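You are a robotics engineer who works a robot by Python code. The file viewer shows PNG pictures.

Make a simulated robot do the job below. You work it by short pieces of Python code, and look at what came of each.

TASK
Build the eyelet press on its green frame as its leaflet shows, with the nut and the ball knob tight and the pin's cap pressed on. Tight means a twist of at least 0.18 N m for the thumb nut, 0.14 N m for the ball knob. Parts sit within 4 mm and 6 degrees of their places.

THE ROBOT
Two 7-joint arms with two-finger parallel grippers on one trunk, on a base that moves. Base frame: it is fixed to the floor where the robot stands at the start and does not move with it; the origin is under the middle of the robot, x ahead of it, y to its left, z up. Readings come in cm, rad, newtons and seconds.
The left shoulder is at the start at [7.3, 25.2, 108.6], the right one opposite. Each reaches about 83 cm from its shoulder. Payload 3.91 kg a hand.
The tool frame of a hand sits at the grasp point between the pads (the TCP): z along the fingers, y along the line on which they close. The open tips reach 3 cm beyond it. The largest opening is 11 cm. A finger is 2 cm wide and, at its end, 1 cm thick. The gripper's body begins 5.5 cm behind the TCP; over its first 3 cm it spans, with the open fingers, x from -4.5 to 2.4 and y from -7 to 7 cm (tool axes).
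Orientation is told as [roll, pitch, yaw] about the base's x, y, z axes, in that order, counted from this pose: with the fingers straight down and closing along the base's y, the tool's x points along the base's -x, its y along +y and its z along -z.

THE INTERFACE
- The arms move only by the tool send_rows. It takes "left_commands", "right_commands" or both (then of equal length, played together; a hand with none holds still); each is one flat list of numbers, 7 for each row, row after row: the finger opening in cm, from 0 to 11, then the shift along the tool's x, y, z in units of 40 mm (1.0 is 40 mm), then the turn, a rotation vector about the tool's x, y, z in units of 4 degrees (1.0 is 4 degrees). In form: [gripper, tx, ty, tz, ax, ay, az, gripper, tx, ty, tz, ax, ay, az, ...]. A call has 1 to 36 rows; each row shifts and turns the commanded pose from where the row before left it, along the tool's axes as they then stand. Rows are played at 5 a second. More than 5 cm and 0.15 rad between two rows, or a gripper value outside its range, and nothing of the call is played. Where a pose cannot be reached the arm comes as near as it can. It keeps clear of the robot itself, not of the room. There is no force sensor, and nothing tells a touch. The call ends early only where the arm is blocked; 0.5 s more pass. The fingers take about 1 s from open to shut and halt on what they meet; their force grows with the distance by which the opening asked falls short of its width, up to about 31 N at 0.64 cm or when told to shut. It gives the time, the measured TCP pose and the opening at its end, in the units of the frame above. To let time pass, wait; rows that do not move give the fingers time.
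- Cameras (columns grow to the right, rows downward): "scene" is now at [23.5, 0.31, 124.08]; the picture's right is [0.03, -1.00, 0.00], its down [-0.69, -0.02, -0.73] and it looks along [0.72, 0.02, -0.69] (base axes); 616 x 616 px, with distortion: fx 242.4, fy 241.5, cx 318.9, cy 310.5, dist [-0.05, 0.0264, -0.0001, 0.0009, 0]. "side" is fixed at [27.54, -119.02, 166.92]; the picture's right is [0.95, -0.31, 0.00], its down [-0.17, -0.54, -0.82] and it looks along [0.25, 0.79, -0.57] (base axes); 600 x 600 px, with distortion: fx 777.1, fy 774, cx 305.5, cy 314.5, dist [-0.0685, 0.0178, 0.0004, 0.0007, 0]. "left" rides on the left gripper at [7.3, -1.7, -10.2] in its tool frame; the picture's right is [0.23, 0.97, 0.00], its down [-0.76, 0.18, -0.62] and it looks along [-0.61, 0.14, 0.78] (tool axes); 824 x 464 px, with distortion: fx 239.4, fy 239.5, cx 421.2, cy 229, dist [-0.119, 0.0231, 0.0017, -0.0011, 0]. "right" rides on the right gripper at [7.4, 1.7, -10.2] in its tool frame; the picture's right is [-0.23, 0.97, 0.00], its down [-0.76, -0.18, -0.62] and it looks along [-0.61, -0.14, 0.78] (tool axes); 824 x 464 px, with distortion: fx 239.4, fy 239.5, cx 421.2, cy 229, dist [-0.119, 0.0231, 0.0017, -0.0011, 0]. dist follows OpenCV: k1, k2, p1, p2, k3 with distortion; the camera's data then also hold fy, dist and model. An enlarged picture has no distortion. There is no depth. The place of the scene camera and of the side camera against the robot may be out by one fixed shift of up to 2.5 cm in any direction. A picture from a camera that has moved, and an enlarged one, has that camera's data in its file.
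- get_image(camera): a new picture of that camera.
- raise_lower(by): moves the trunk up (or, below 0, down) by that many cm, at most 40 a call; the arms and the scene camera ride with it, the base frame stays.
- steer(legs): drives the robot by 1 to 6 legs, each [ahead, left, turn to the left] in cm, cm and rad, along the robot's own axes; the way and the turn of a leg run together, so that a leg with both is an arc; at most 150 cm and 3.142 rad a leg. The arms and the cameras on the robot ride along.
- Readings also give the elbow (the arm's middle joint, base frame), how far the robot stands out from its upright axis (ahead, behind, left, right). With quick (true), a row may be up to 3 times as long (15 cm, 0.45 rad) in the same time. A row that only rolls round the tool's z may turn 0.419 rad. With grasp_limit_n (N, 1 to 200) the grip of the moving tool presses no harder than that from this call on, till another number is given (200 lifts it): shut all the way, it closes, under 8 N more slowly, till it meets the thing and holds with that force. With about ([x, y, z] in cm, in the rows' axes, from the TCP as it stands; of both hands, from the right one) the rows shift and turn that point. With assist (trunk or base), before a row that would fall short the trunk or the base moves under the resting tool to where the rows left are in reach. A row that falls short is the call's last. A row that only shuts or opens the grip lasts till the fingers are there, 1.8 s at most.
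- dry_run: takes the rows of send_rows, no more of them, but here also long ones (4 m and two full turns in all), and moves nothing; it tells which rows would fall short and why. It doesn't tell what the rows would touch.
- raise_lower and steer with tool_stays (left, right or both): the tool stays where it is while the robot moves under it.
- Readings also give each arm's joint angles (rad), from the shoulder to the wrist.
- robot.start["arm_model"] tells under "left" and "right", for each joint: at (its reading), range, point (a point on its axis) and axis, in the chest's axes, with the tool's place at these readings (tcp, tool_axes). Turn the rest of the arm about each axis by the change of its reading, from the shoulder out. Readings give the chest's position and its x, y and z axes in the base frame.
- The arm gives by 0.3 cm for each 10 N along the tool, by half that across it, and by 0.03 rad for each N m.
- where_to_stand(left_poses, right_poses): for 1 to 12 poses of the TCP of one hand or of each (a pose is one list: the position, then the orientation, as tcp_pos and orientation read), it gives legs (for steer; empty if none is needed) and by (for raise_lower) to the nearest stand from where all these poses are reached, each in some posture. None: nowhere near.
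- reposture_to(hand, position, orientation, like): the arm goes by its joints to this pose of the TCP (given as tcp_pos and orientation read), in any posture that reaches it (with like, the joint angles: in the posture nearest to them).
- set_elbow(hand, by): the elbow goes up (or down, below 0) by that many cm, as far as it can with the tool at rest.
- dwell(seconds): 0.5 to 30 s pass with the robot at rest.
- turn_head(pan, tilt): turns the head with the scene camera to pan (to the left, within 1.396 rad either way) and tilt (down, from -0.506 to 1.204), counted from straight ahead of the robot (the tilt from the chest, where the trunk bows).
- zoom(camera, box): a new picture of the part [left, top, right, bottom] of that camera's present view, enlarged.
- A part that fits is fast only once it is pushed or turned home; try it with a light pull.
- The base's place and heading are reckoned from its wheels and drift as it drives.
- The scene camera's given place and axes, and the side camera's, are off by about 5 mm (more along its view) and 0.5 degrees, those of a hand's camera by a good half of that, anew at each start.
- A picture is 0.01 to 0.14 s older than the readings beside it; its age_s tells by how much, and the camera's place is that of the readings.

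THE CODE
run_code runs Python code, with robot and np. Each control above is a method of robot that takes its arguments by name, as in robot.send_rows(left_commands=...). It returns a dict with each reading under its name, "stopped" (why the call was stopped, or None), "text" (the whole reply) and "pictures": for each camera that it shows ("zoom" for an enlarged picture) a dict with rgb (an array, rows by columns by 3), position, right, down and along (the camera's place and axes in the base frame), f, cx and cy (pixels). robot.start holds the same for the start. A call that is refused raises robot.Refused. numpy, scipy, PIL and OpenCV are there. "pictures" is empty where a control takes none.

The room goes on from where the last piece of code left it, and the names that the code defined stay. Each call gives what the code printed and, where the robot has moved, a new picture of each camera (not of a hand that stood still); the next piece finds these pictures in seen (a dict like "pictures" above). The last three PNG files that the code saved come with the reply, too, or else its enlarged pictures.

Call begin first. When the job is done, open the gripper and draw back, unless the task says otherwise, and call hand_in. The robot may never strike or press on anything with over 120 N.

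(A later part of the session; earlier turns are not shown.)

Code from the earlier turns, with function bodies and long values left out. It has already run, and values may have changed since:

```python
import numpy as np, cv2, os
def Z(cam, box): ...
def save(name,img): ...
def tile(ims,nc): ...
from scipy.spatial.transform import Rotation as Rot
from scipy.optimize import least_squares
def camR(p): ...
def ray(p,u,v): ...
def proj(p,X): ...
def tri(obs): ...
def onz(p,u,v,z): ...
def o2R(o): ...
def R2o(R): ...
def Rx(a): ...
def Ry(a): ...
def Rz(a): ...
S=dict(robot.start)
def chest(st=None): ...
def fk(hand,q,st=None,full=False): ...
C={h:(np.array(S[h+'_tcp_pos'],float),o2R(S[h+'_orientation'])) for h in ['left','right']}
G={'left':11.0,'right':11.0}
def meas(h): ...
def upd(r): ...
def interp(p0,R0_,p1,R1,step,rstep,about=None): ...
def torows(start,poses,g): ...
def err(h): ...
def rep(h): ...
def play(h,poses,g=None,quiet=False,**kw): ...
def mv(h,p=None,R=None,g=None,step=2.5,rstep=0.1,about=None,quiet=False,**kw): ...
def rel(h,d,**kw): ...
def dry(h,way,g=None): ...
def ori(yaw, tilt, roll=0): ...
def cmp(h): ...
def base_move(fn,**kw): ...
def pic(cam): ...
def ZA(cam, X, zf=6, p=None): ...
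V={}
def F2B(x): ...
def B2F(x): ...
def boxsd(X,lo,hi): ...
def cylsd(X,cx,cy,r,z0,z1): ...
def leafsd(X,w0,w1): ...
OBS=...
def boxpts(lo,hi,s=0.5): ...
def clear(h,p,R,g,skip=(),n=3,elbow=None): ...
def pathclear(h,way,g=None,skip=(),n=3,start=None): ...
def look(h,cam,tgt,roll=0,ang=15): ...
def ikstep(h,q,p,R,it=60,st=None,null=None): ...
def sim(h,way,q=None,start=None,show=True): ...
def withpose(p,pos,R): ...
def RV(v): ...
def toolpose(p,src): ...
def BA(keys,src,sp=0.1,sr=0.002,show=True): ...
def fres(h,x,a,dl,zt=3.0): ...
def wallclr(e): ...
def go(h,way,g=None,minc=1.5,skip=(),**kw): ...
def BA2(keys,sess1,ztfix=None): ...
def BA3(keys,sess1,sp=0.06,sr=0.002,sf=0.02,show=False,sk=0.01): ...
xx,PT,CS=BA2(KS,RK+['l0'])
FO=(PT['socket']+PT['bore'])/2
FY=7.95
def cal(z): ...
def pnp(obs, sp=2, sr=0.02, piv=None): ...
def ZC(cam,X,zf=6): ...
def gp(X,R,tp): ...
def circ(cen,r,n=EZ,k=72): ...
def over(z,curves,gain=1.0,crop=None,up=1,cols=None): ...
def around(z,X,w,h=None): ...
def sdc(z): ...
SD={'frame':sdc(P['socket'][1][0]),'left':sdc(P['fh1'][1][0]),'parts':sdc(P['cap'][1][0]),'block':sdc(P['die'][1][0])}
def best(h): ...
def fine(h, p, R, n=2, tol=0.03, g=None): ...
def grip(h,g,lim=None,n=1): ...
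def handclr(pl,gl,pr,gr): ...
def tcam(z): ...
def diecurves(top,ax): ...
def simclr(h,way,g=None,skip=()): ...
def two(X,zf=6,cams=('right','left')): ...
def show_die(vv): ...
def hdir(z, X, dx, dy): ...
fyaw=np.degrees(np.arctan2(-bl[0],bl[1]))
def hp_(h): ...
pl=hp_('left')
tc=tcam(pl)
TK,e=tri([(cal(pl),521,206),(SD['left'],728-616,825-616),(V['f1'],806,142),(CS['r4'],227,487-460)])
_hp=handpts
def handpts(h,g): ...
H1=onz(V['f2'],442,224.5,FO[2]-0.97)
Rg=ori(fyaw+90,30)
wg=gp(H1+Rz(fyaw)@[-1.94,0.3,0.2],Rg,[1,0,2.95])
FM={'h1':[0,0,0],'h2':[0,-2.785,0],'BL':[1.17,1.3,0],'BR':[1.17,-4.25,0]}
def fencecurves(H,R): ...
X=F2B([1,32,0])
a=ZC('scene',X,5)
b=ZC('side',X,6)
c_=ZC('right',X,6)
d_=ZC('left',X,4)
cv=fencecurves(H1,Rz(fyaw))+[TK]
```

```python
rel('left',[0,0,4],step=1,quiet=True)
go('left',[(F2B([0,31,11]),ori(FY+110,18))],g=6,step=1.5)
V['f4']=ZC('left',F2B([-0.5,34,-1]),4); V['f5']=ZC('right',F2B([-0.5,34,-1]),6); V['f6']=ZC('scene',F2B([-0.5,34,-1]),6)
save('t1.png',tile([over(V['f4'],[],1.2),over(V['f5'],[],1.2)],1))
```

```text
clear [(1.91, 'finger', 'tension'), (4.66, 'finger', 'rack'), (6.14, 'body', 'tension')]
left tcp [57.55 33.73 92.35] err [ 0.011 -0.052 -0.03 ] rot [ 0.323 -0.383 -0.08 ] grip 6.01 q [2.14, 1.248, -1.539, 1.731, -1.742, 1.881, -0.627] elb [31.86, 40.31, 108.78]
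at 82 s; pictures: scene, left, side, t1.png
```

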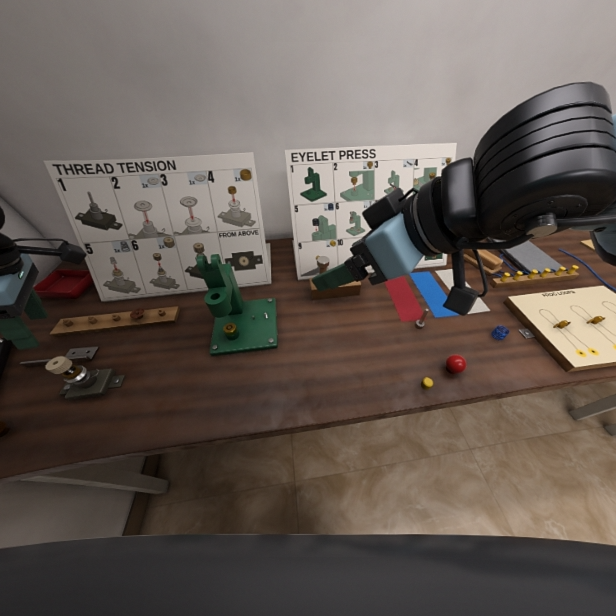

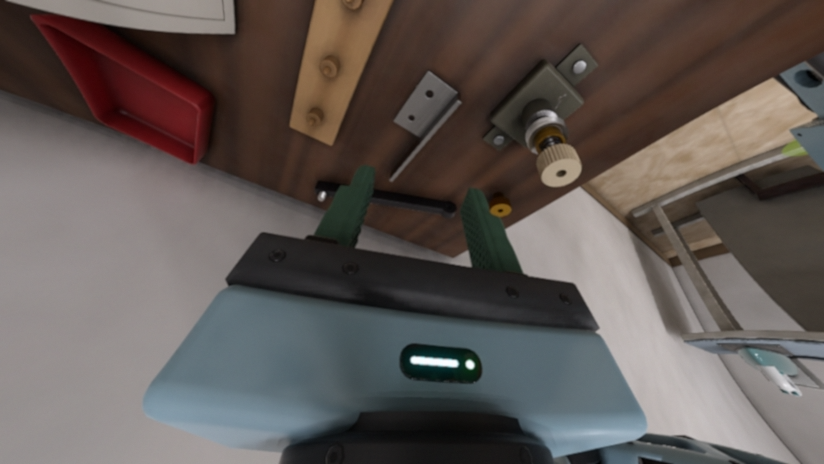

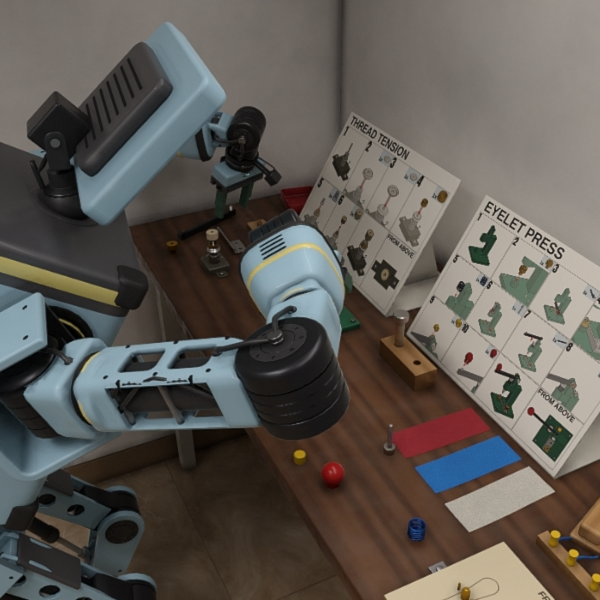

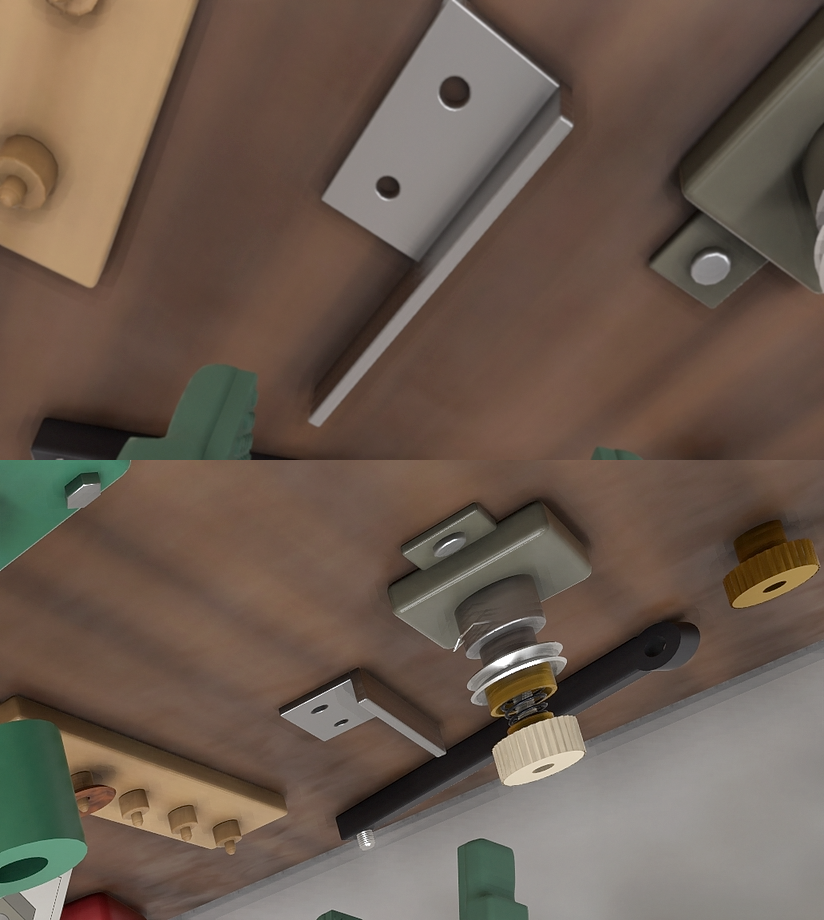

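```python
FM.update({'tR':[-1.94,-4.23,1.0],'tL':[-1.94,7.5,1.0],'FR':[-1.77,-4.25,0]})
def fitpose(model,obs,X0,R0_,free=(0,1,2,5),sp=1.0,sr=0.3):
    def mk(x):
        y=np.zeros(6); y[list(free)]=x; return X0+y[:3],RV(y[3:])@R0_
    def f(x):
        H,R=mk(x); y=np.zeros(6); y[list(free)]=x
        return np.r_[np.concatenate([proj(z,H+R@np.array(model[n],float))-[u,v] for z,n,u,v in obs]),y[:3]/sp,y[3:]/sr]
    s=least_squares(f,np.zeros(len(free))); print('px',s.fun[:-6].round(1)); return mk(s.x)
ob=[(V['f4'],'h2',454.5,92),(V['f4'],'h1',388,188),(V['f4'],'BL',323,199),(V['f4'],'tR',566,121),(V['f4'],'tL',314,423),(V['f4'],'FR',558,87)]
H1,RF=fitpose(FM,ob,F2B([0,34,-1]),Rz(30),sp=5); fyaw=np.degrees(np.arctan2(RF[1,0],RF[0,0])); print(B2F(H1),fyaw)
H1b,RFb=fitpose(FM,ob+[(V['f5'],'h2',320,709-460),(V['f5'],'h1',340.5,722.5-460)],F2B([0,34,-1]),Rz(30),sp=5); print(B2F(H1b))
H1,RF=fitpose(FM,ob,F2B([0,34,-0.97]),Rz(30),free=(0,1,5),sp=5); fyaw=np.degrees(np.arctan2(RF[1,0],RF[0,0])); print(B2F(H1),fyaw)
Rg=ori(fyaw+90,30)
wg=gp(H1+Rz(fyaw)@[-1.94,0.3,0.2],Rg,[1,0,2.95])
print(clear('left',*wg,1.5,n=5))
grip('left',1.5)
print(simclr('left',[(wg[0]+[0,0,7],Rg),(wg[0]+[0,0,2],Rg),wg]))
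```

```text
px [ 1.   2.   1.7  0.   0.6  1.7 -1.7 -4.3 -2.6 -0.   0.5  0.9]
[ 0.75  33.041 -1.07 ] 6.090770963807939
px [ 0.6  1.1  0.8 -0.  -0.8  1.8 -1.1 -5.1 -3.8  1.5  1.1 -0.1  2.1 -0.4  3.6 -0.7]
[ 0.807 32.955 -0.898]
px [ 1.   1.8  1.4  0.3  0.   2.  -1.2 -4.5 -3.   1.1  1.   0.6]
[ 0.775 32.993 -0.97 ] 6.110828622521179
[(0.07, 'body', 'tension'), (0.39, 'finger', 'table'), (1.86, 'finger', 'tension'), (2.66, 'wrist', 'tension'), (4.47, 'cam', 'tension')]
grip left 1.46 err [ 0.061 -0.022 -0.03 ] [ 0.271  0.082 -0.11 ]
([(0.07, 'body', 'tension'), (0.39, 'finger', 'table'), (1.86, 'finger', 'tension'), (2.66, 'wrist', 'tension')], 0.0, array([ 2.01,  1.27, -1.69,  1.86, -2.06,  1.72, -0.84]))
at 83 s; pictures: scene, left, side
```

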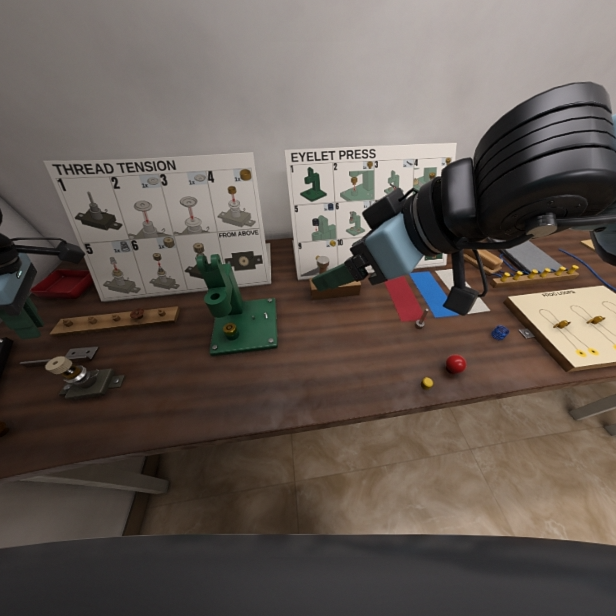

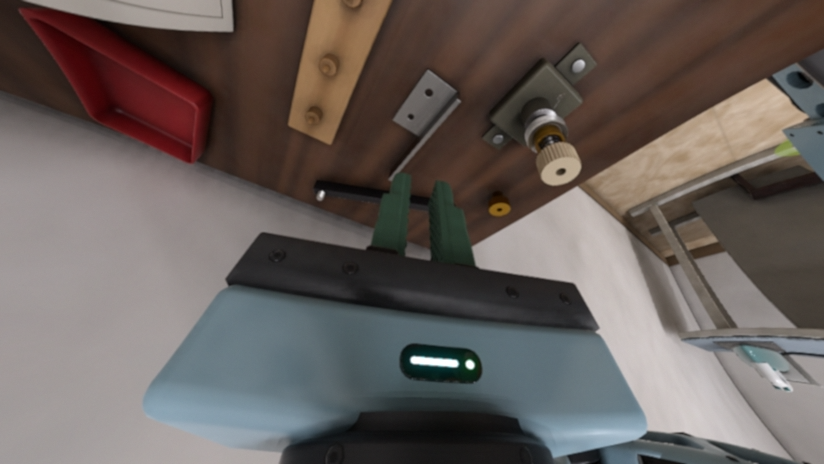

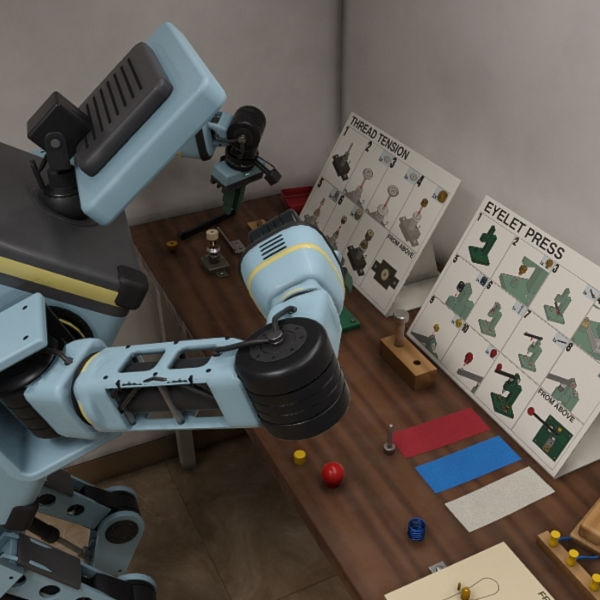

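```python
TF=24
Rg=ori(fyaw+90,TF)
wg=gp(H1+Rz(fyaw)@[-1.94,0.3,0.2],Rg,[1,0,2.95])
print(clear('left',*wg,1.5,n=3))
go('left',[(wg[0]+[0,0,6],Rg)],step=1.5)
V['f7']=ZC('left',H1,4.5)
go('left',[(wg[0]+[0,0,1.8],Rg)],minc=0.8,step=0.8)
V['f8']=ZC('left',H1,4.5)
save('t1.png',tile([over(V[k],fencecurves(H1,Rz(fyaw)),1.2) for k in ('f7','f8')],1))
```

```text
[(0.38, 'finger', 'table'), (1.14, 'body', 'tension'), (2.15, 'finger', 'tension')]
clear [(5.25, 'body', 'tension'), (5.3, 'finger', 'tension'), (6.35, 'fore', 'wall')]
left tcp [56.09 35.57 89.6 ] err [-0.011 -0.101 -0.112] rot [0.121 0.013 0.089] grip 1.46 q [2.089, 1.332, -1.581, 1.871, -1.923, 1.796, -0.948] elb [29.22, 41.38, 107.91]
clear [(1.85, 'body', 'tension'), (2.18, 'finger', 'table'), (2.99, 'finger', 'tension')]
left tcp [56.01 35.7  85.4 ] err [-0.091  0.029 -0.112] rot [0.121 0.013 0.203] grip 1.46 q [2.007, 1.323, -1.611, 1.861, -1.969, 1.702, -0.911] elb [29.6, 41.32, 106.87]
at 86 s; pictures: scene, left, side, t1.png
```

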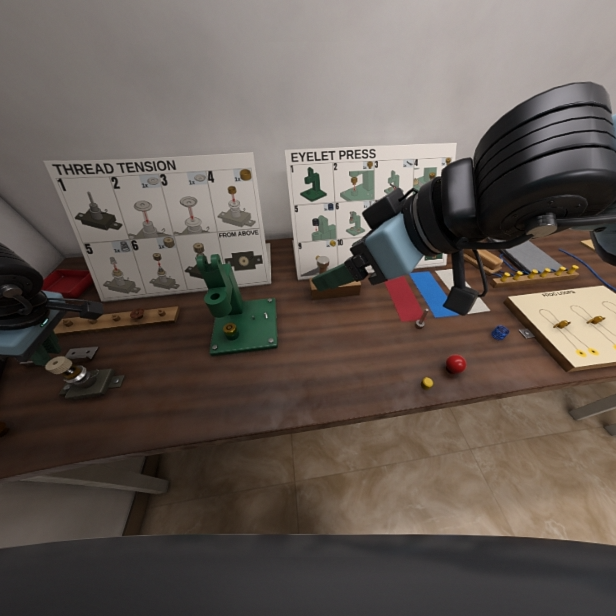

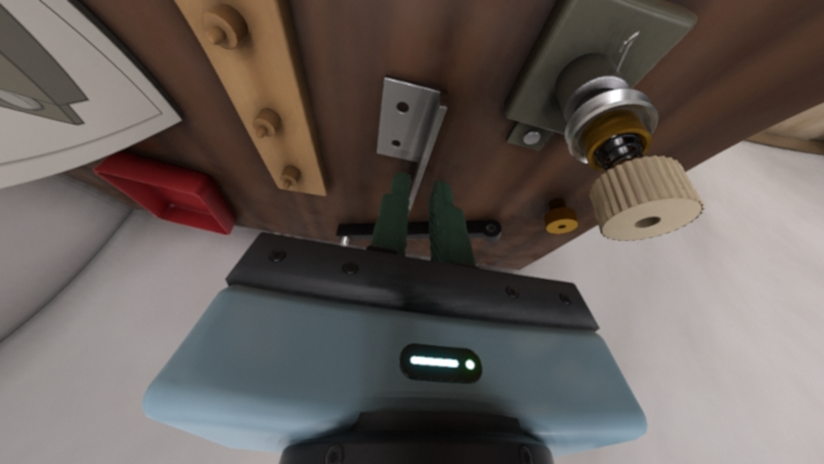

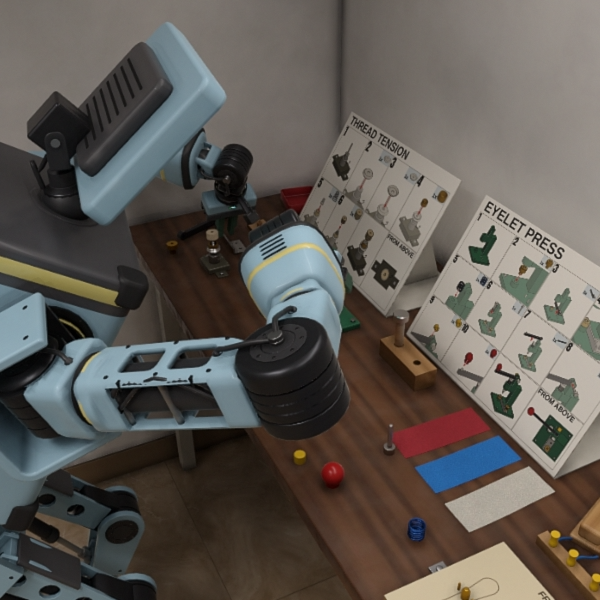

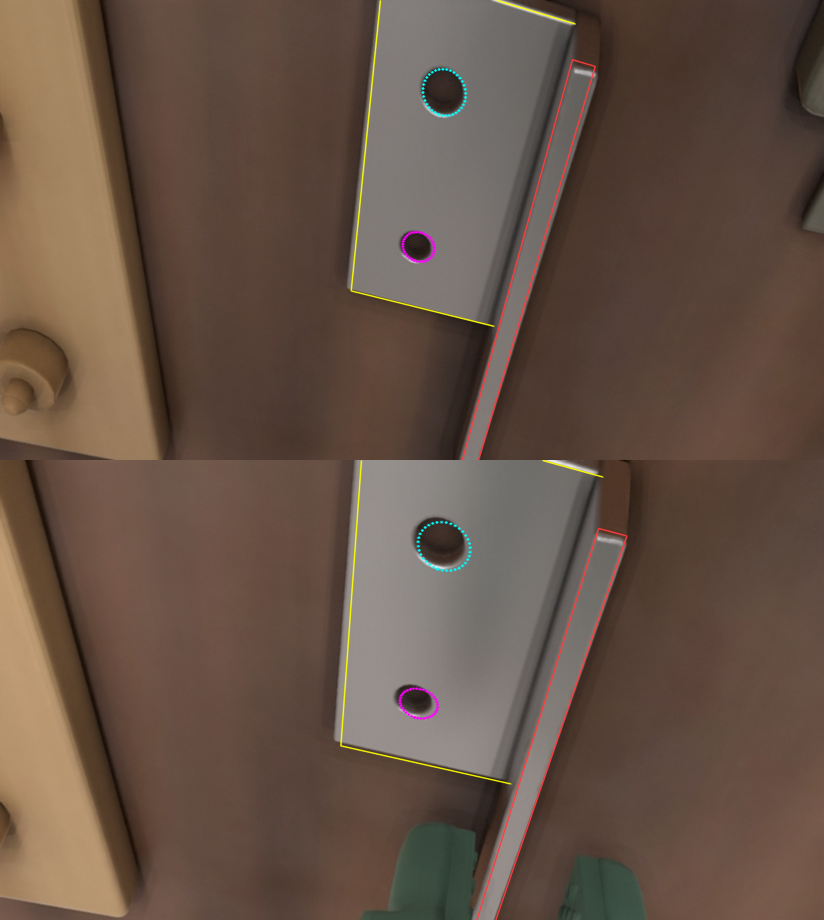

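```python
rel('left',[0.1,0,-1.68],step=0.4)
V['f9']=ZC('left',H1,4.5)
grip('left',0,200)
V['f10']=ZC('left',H1,4.5)
rel('left',[0,0,3.5],step=0.7)
V['f11']=ZC('left',H1+[0,0,3.5],4.5)
save('t1.png',tile([over(V[k],[],1.2) for k in ('f9','f10','f11')],1))
```

```text
left tcp [56.36 35.69 83.77] err [ 0.159  0.019 -0.062] rot [0.121 0.013 0.203] grip 1.46 q [1.976, 1.304, -1.639, 1.833, -1.986, 1.655, -0.899] elb [29.99, 41.01, 106.72]
grip left 0.36 err [ 0.149 -0.001 -0.062] [ 0.183 -0.033 -0.106]
left tcp [56.4  35.76 87.38] err [0.199 0.089 0.048] rot [ 0.172  0.071 -0.06 ] grip 0.35 q [2.023, 1.319, -1.592, 1.855, -1.955, 1.735, -0.932] elb [29.29, 41.51, 107.69]
at 89 s; pictures: scene, left, side, t1.png
```

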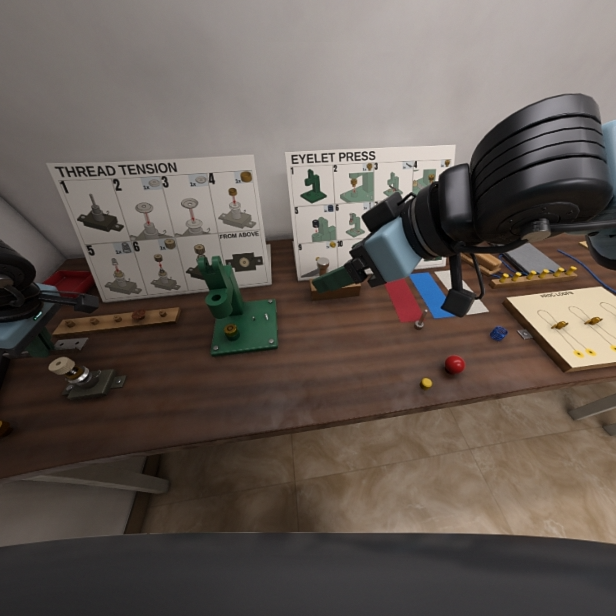

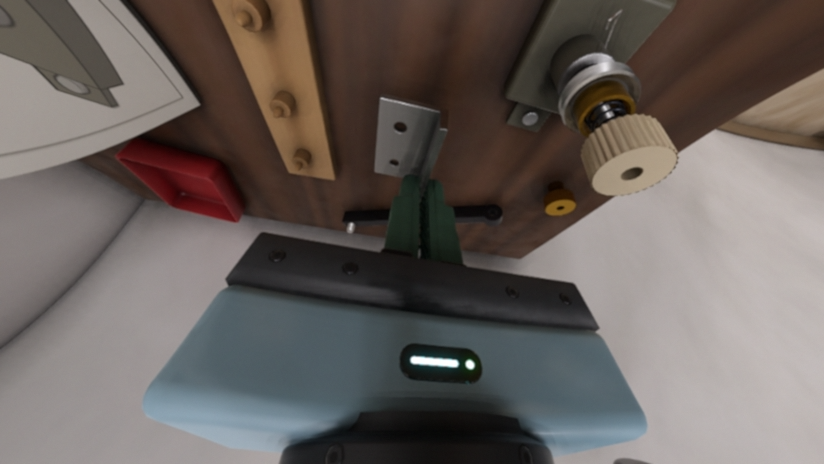

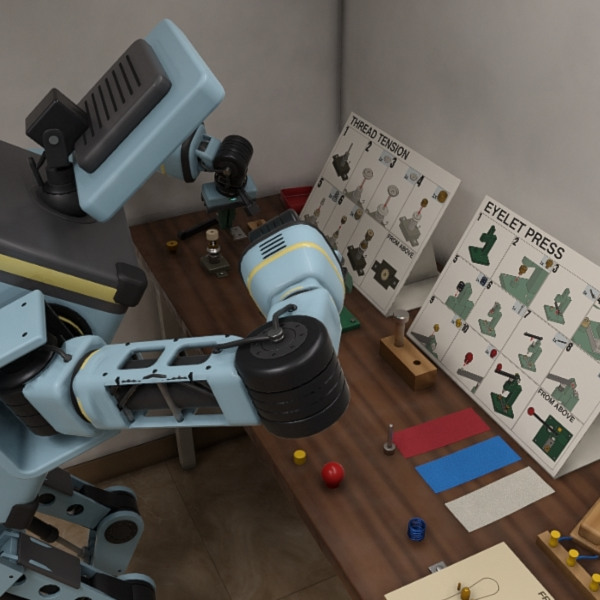

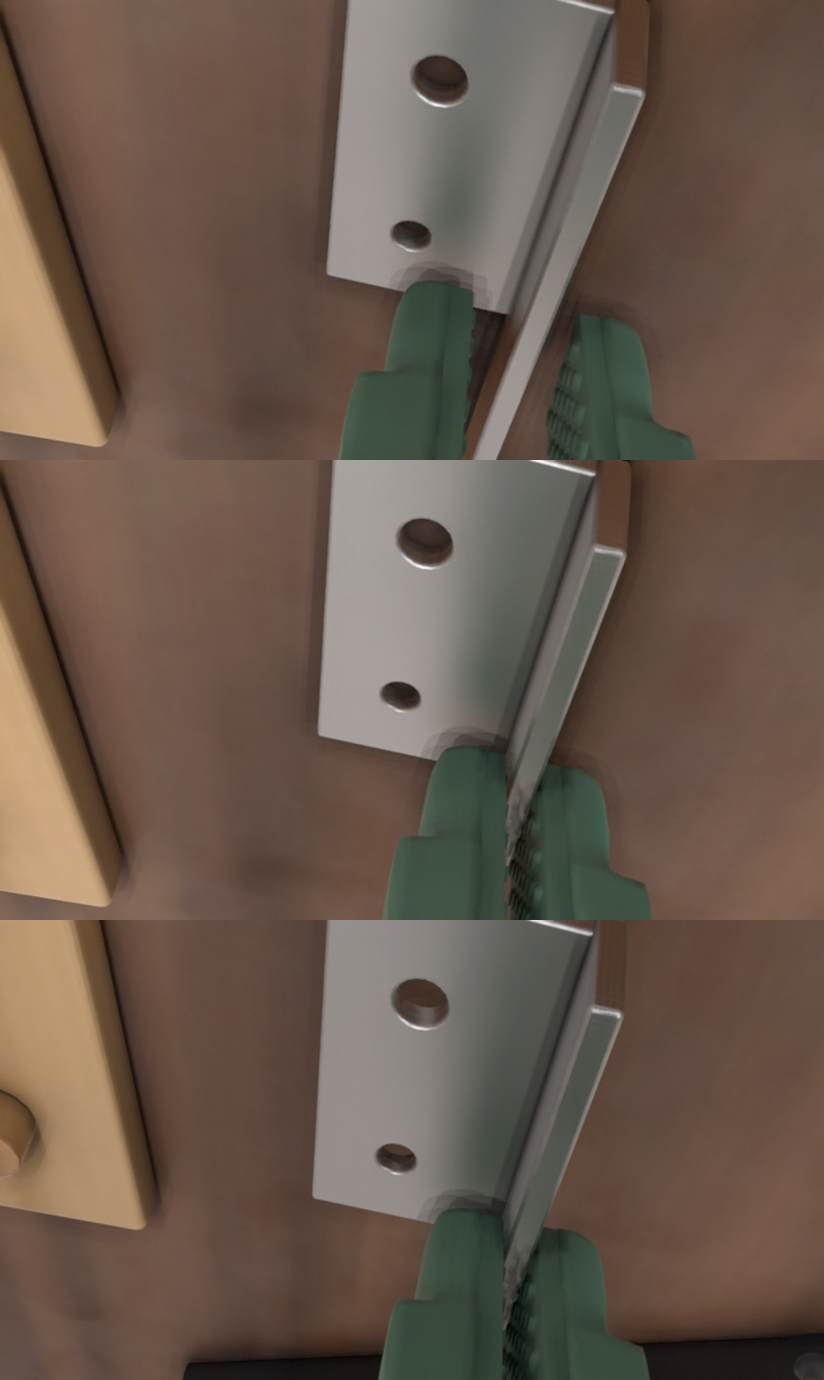

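```python
tz=tcam(V['f11'])
R00=ori(90,TF).T; H00=np.array([1,0,2.95])-R00@[-1.94,0.3,0.2]
ob=[(tz,'h2',420,84),(tz,'h1',396,238),(tz,'BL',313,276),(tz,'tR',606,94),(tz,'FR',592,13)]
FM['tR']=[-1.94,-4.17,1.0]
FHt,FRt=fitpose(FM,ob,H00,R00,free=(0,1,2,3,4,5),sp=0.08,sr=0.005); print(FHt-H00,np.degrees(Rot.from_matrix(FRt@R00.T).as_rotvec()))
DOW=F2B([3.79,-4.36,0.2]); STU=F2B([3.81,-7.14,0.2]); py=np.degrees(np.arctan2(-(DOW-STU)[0],(DOW-STU)[1])); print(py)
Rpl=Rz(FY+0.2)@FRt.T
def fpose(du,dw,dz): return gp(DOW+Rz(FY)@[du,dw,0.3+dz],Rpl,FHt)
wayL=[(C['left'][0]+[0,0,6],C['left'][1]),(F2B([-6,18,16]),ori(FY+85,15)),(F2B([-12,-4,12]),ori(FY+85,15)),fpose(-12,-3,3.6),fpose(0,-3,3.6),fpose(0,0,1.8)]
print(simclr('left',wayL)); sim('left',wayL)
for cp,ang,roll in [([-20,-14,10],0,0),([-20,-14,13],-5,60),([-20,-12,14],0,90),([-18,-14,14],0,90)]:
    wr=look('right',F2B(cp),STU,roll,ang); print(cp,B2F(wr[0]),simclr('right',[wr],9),handclr(fpose(0,0,1),0.4,wr,9))
```

```text
px [ 0.9  0.7 -0.1 -0.1 -0.5  1.5 -3.2 -5.2  2.9  4. ]
[ 0.181 -0.053 -0.032] [0.216 1.024 0.218]
8.362192741402394
([(0.98, 'finger', 'socket'), (1.02, 'fore', 'clevis'), (1.29, 'back', 'clevis'), (2.03, 'back', 'head')], 0.0, array([ 2.08,  0.34, -1.67,  1.49, -1.7 ,  1.88, -0.28]))
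 q [ 2.12  1.33 -1.53  1.86 -1.9   1.87 -0.98] elb [ 29.  41. 109.] worst 0.0
 q [ 2.18  1.15 -1.43  2.12 -1.57  1.96 -0.57] elb [ 35.  39. 110.] worst 0.0
 q [ 2.12  0.51 -1.49  2.1  -1.49  1.9   0.09] elb [ 49.  23. 109.] worst 0.0
 q [ 2.08  0.32 -1.62  1.87 -1.55  1.96  0.15] elb [ 51.  17. 108.] worst 0.0
 q [ 2.1   0.26 -1.65  1.42 -1.67  1.92 -0.27] elb [ 51.  15. 108.] worst 0.0001
 q [ 2.08  0.34 -1.67  1.49 -1.7   1.89 -0.28] elb [ 50.  18. 108.] worst 0.0
[-20, -14, 10] [ -7.813 -12.3    13.065] ([(7.0, 'finger', 'head'), (7.86, 'finger', 'arm'), (8.11, 'cam', 'table'), (9.73, 'finger', 'clevis')], 0.0309, array([ 2.18,  0.21, -1.88,  2.26, -2.86,  1.53, -1.29])) (2.28, ('body', 'finger'))
[-20, -14, 13] [ -8.524 -18.981  10.93 ] ([(6.16, 'finger', 'table'), (8.96, 'body', 'table'), (11.67, 'cam', 'table'), (12.97, 'finger', 'plate')], 0.0828, array([ 2.08,  0.4 , -1.87,  2.37, -2.86,  1.57, -0.35])) (3.69, ('body', 'finger'))
[-20, -12, 14] [-10.686 -17.58    7.45 ] ([(2.39, 'finger', 'table'), (6.5, 'body', 'table'), (9.25, 'back', 'table'), (10.11, 'finger', 'plate')], 0.0835, array([ 2.06,  0.32, -1.93,  2.36, -2.86,  1.6 ,  0.27])) (5.64, ('body', 'finger'))
[-18, -14, 14] [ -8.328 -18.642   7.239] ([(2.18, 'finger', 'table'), (6.49, 'body', 'table'), (9.23, 'back', 'table'), (9.76, 'fore', 'ball')], 0.0889, array([ 1.78,  0.5 , -1.64,  2.33, -2.86,  1.43, -0.13])) (4.27, ('cam', 'finger'))
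at 89 s; pictures: none, as the robot has not moved
```

```python
for cp,ang,roll in [([-18,-30,18],5,0),([-18,-30,18],5,30),([-20,-26,16],0,20)]:
    wr=look('right',F2B(cp),STU,roll,ang); print(cp,B2F(wr[0]),simclr('right',[wr],9),min(handclr(w,0.4,wr,9) for w in wayL[2:]))
wr=look('right',F2B([-18,-30,18]),STU,30,5)
go('right',[wr])
go('left',wayL[:2],step=2)
r=upd(robot.set_elbow(hand='left',by=8)); rep('left')
print(simclr('left',wayL[2:]))
```

```text
[-18, -30, 18] [ -8.073 -22.116  18.286] ([(14.53, 'finger', 'ram'), (15.51, 'cam', 'cap'), (16.32, 'cam', 'ball'), (16.4, 'cam', 'table')], 0.0, array([ 2.33,  0.81, -1.75,  2.32, -2.19,  0.69, -2.22])) (-1.82, ('cam', 'finger'))
[-18, -30, 18] [ -6.507 -24.782  16.78 ] ([(13.21, 'finger', 'table'), (13.47, 'finger', 'ram'), (13.77, 'finger', 'pin'), (14.35, 'body', 'pin')], 0.0, array([ 2.23,  0.89, -1.71,  2.25, -2.06,  0.6 , -1.95])) (-1.32, ('cam', 'finger'))
[-20, -26, 16] [ -8.058 -21.825  16.876] ([(14.19, 'finger', 'table'), (14.21, 'finger', 'ram'), (14.34, 'cam', 'table'), (15.78, 'cam', 'cap')], 0.0, array([ 2.12,  0.8 , -1.65,  2.4 , -2.58,  0.86, -1.6 ])) (-2.01, ('cam', 'finger'))
clear [(13.21, 'finger', 'table'), (13.47, 'finger', 'ram'), (13.77, 'finger', 'pin')]
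right tcp [ 58.86 -22.45  98.3 ] err [ 0.051 -0.086  0.14 ] rot [ 0.041 -0.173  0.095] grip 8.97 q [2.213, 0.902, -1.689, 2.257, -2.054, 0.607, -1.967] elb [40.17, -64.92, 110.77]
clear [(3.45, 'finger', 'tension'), (4.42, 'body', 'tension'), (5.5, 'finger', 'table')]
left tcp [53.39 19.86 97.19] err [-0.004 -0.217 -0.19 ] rot [ 0.355  0.018 -0.074] grip 0.35 q [2.217, 1.145, -1.491, 2.124, -1.574, 1.932, -0.557] elb [34.41, 38.73, 111.03]
left tcp [53.41 19.9  97.21] err [ 0.016 -0.177 -0.17 ] rot [ 0.3   -0.04  -0.031] grip 0.35 q [2.798, 1.079, -2.162, 2.122, -1.436, 1.665, -0.578] elb [33.21, 37.95, 118.58]
([(0.98, 'finger', 'socket'), (1.29, 'back', 'clevis'), (2.03, 'back', 'head'), (2.17, 'back', 'arm')], 0.0, array([ 2.41,  0.23, -2.15,  1.49, -1.34,  1.53, -0.3 ]))
at 95 s; pictures: scene, right, left, side
```

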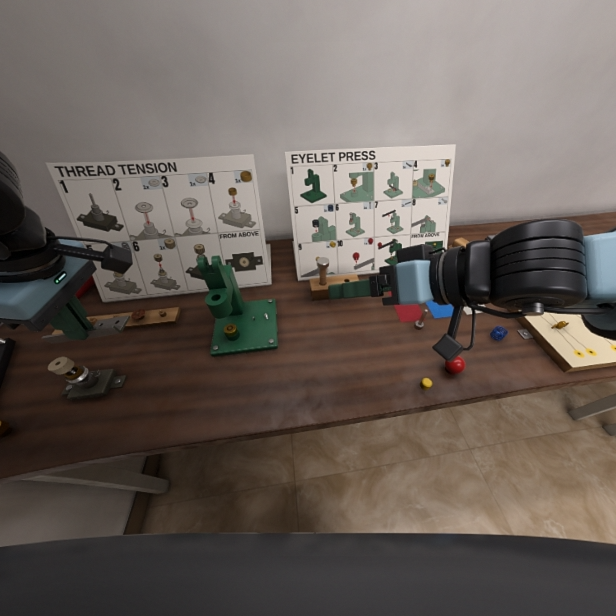

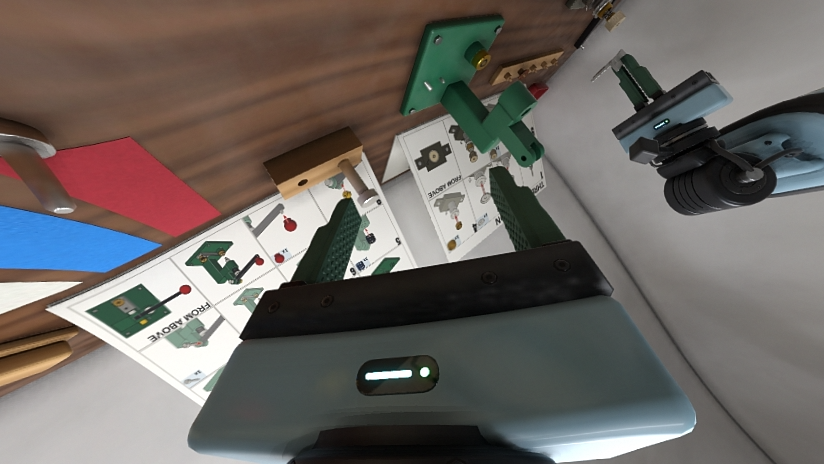

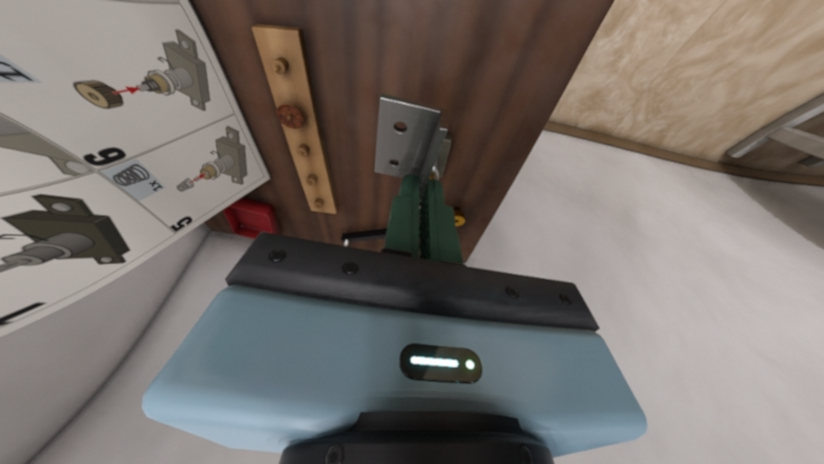

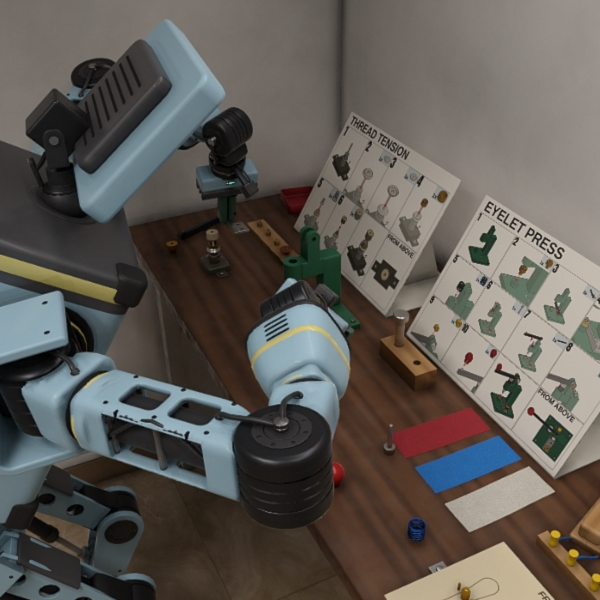

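```python
_simclr2=simclr
def simclr(h,way,g=None,skip=()):
    cl,worst,q=_simclr2(h,way,g,skip)
    o='left' if h=='right' else 'right'; cur=C[h]; b=(99,None)
    gg=max(S[h+'_grip_width'],G[h] if g is None else g)
    if 'hand' not in skip:
        for p,R in way:
            for w in interp(*cur,np.array(p,float),R,2.0,0.15):
                if np.linalg.norm(w[0]-C[o][0])<45:
                    x=handclr(w,gg,C[o],S[o+'_grip_width']) if h=='left' else handclr(C[o],S[o+'_grip_width'],w,gg)
                    if x[0]<b[0]: b=x
            cur=(np.array(p,float),R)
        cl=sorted(cl+[(b[0],'otherhand',str(b[1]))])[:4]
    return cl,worst,q
go('right',[look('right',F2B([-20,-42,20]),STU,30,5)])
go('left',wayL[2:4],step=2)
print(simclr('left',wayL[4:]))
```

```text
clear [(11.12, 'finger', 'pin'), (13.57, 'finger', 'table'), (13.73, 'body', 'pin')]
right tcp [ 57.23 -32.78 101.03] err [-0.049  0.056 -0.004] rot [ 0.099  0.154 -0.248] grip 8.97 q [2.246, 1.257, -1.665, 2.225, -1.173, 0.552, -2.986] elb [30.6, -71.39, 109.96]
clear [(5.51, 'finger', 'table'), (6.24, 'body', 'clevis'), (6.57, 'finger', 'plate')]
left tcp [52.54 -5.46 88.69] err [-0.189  0.046 -0.142] rot [-0.005 -0.266 -0.191] grip 0.35 q [2.407, 0.243, -1.986, 1.878, -1.332, 1.6, 0.108] elb [49.76, 15.1, 117.14]
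([(0.98, 'finger', 'socket'), (1.29, 'back', 'clevis'), (2.03, 'back', 'head'), (2.17, 'back', 'arm')], 0.0, array([ 2.34,  0.27, -2.05,  1.49, -1.42,  1.61, -0.28]))
at 100 s; pictures: scene, right, left, side
```

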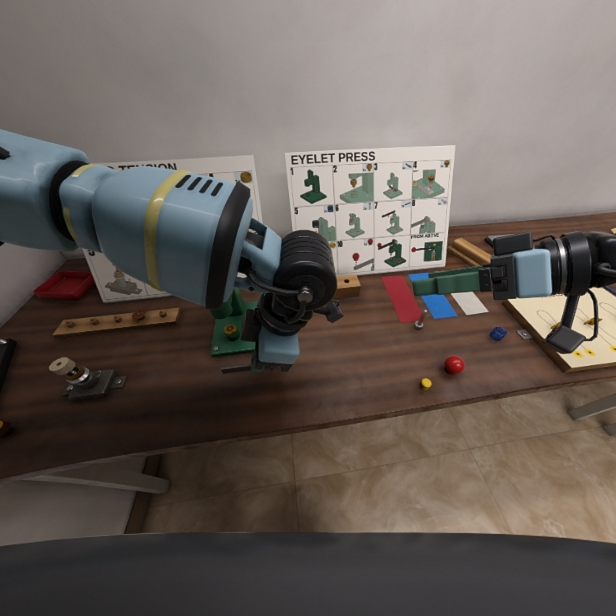

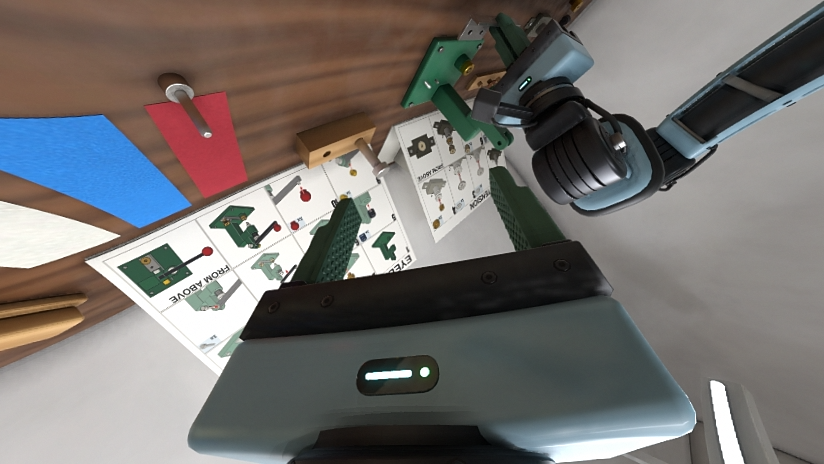

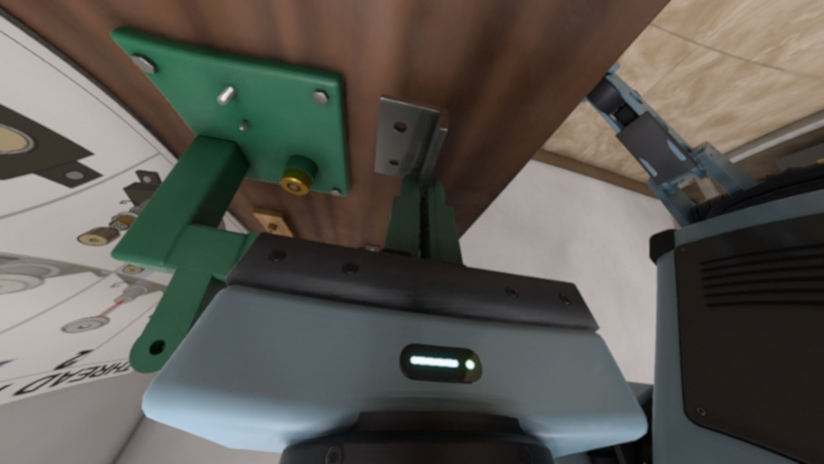

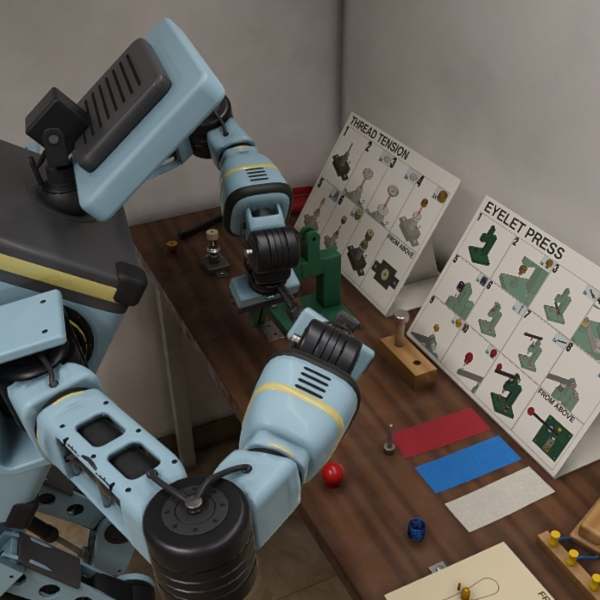

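```python
go('left',[wayL[4]],step=1.5)
go('left',[fpose(0,0,3.2),fpose(0,0,1.8)],step=0.8,minc=0.7)
vv={'left':ZC('left',F2B([3.8,-5.7,1.5]),5),'right':ZC('right',F2B([3.8,-5,1.5]),6),'scene':ZC('scene',F2B([3.8,-3,1.5]),6)}
def show_f(vv):
    p,R=best('left'); H=p+R@FHt; RR=R@FRt; print('hole',B2F(H))
    cv=fencecurves(H,RR)+[np.array([DOW,DOW+[0,0,2.2]]),np.array([STU,STU+[0,0,2.2]])]
    save('t1.png',over(vv['left'],cv,1.3,up=1.5)); save('t2.png',tile([over(vv['right'],cv,1.3,around(vv['right'],F2B([3.8,-5,1.5]),300),2),over(vv['scene'],cv,1.3)],2))
show_f(vv)
```

```text
clear [(4.11, 'finger', 'head'), (4.11, 'finger', 'plate'), (4.29, 'back', 'clevis')]
left tcp [64.62 -3.94 88.68] err [ 0.007 -0.094 -0.152] rot [ 0.037 -0.154 -0.029] grip 0.35 q [2.363, 0.192, -2.018, 1.424, -1.377, 1.648, -0.281] elb [50.63, 13.1, 115.11]
clear [(0.98, 'finger', 'socket'), (1.29, 'back', 'clevis'), (1.59, 'finger', 'head')]
left tcp [64.22 -0.75 86.87] err [ 0.022  0.125 -0.162] rot [ 0.037 -0.154 -0.029] grip 0.35 q [2.361, 0.264, -2.073, 1.501, -1.403, 1.587, -0.278] elb [50.26, 16.02, 115.56]
hole [ 3.794 -4.229  2.095]
at 104 s; pictures: scene, left, side, t1.png, t2.png
```

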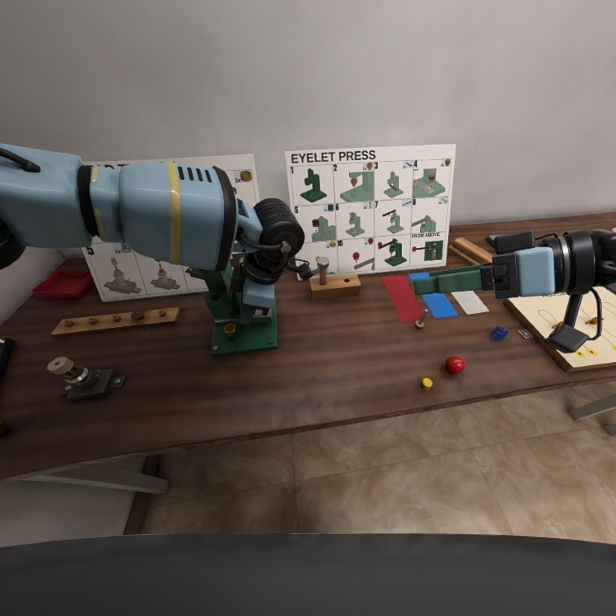

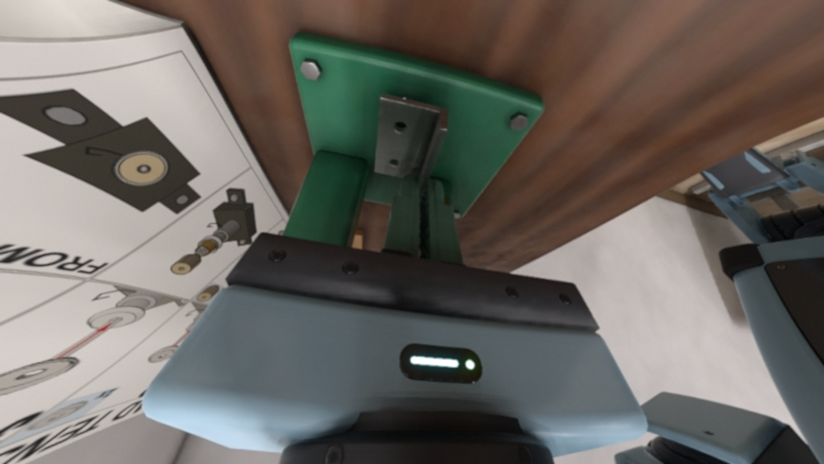

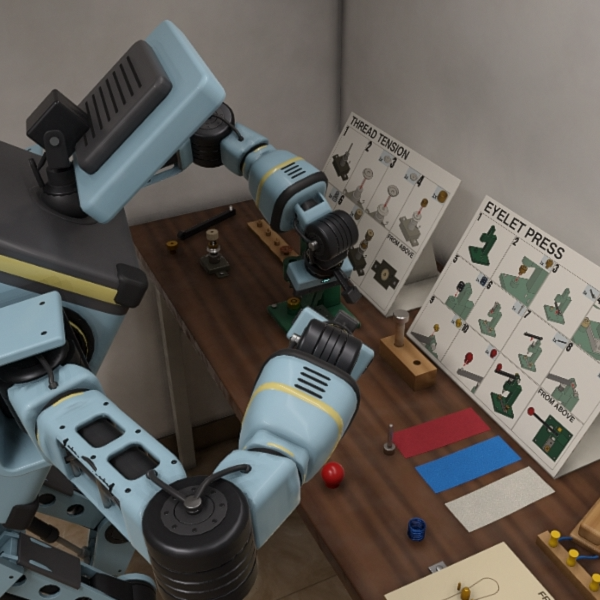

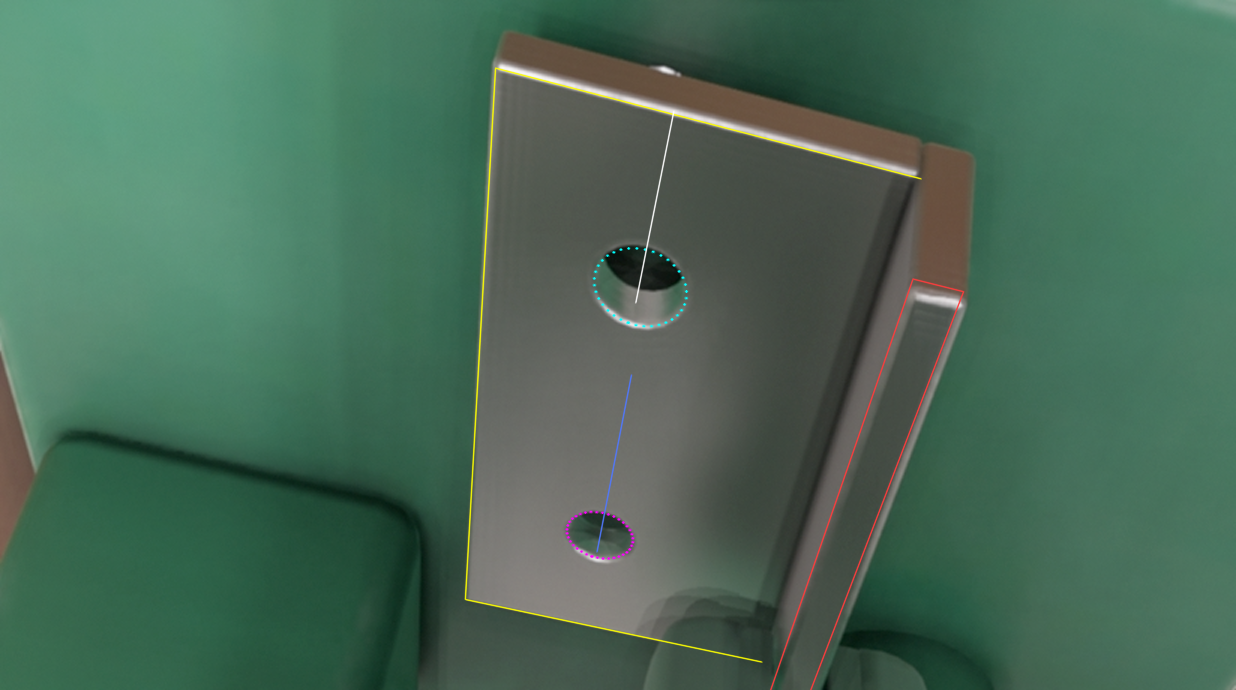

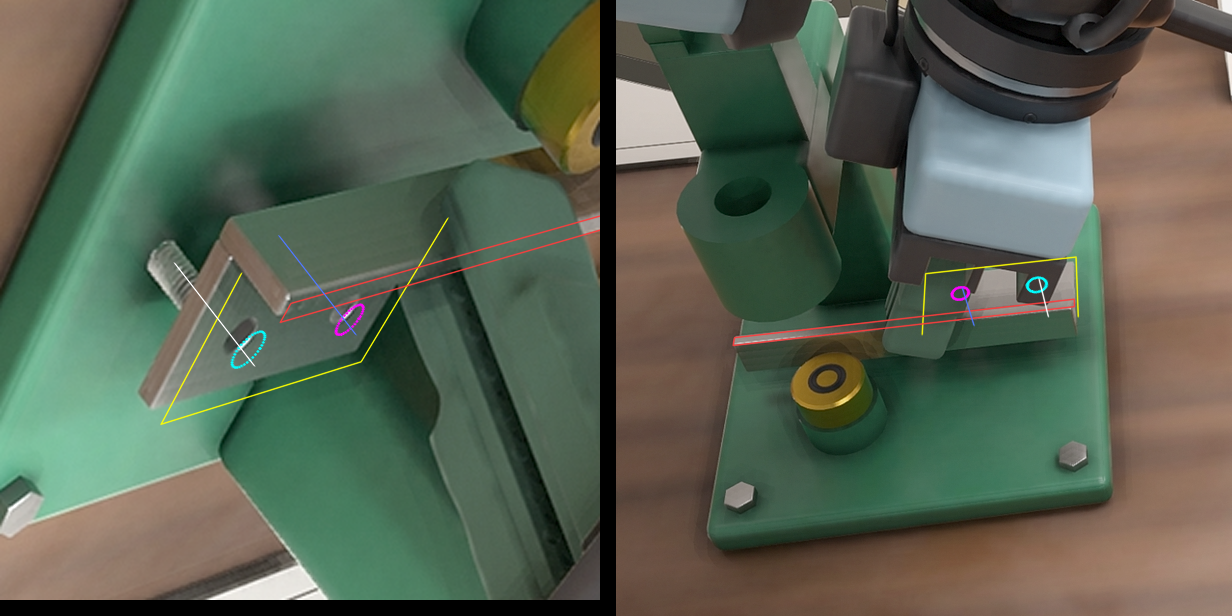

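```python
def crops(cam,pts,w=100,up=4,gain=1.3,zf=6,extra=None):
    out=[];zs=[]
    for X in pts:
        z=ZC(cam,X,zf); bx=[int(v) for v in around(z,X,w)]; bx[0]=max(bx[0],0); bx[1]=max(bx[1],0)
        im=over(z,[X]+(extra or []),gain,bx,up); out.append(im); zs.append((z,bx[0],bx[1],up))
    return out,zs
def unc(zc,u,v): z,x0,y0,up=zc; return z,(u+0.5)/up-0.5+x0,(v+0.5)/up-0.5+y0
p,R=best('left'); H=p+R@FHt; RR=R@FRt
fp=lambda n:H+RR@np.array(FM[n],float)
il,zl=crops('left',[PT['bFR'],PT['bBR'],PT['dot']],150,400/150)
i2,z2=crops('scene',[PT['bFR'],PT['bFL'],fp('tL'),fp('tR')],100,4)
i3,z3=crops('right',[PT['bFR'],PT['bBR'],fp('h2'),fp('h1')],100,4)
save('t1.png',tile(il+[il[0]*0]+i2+i3,4))
```

```text
at 104 s; pictures: t1.png
```

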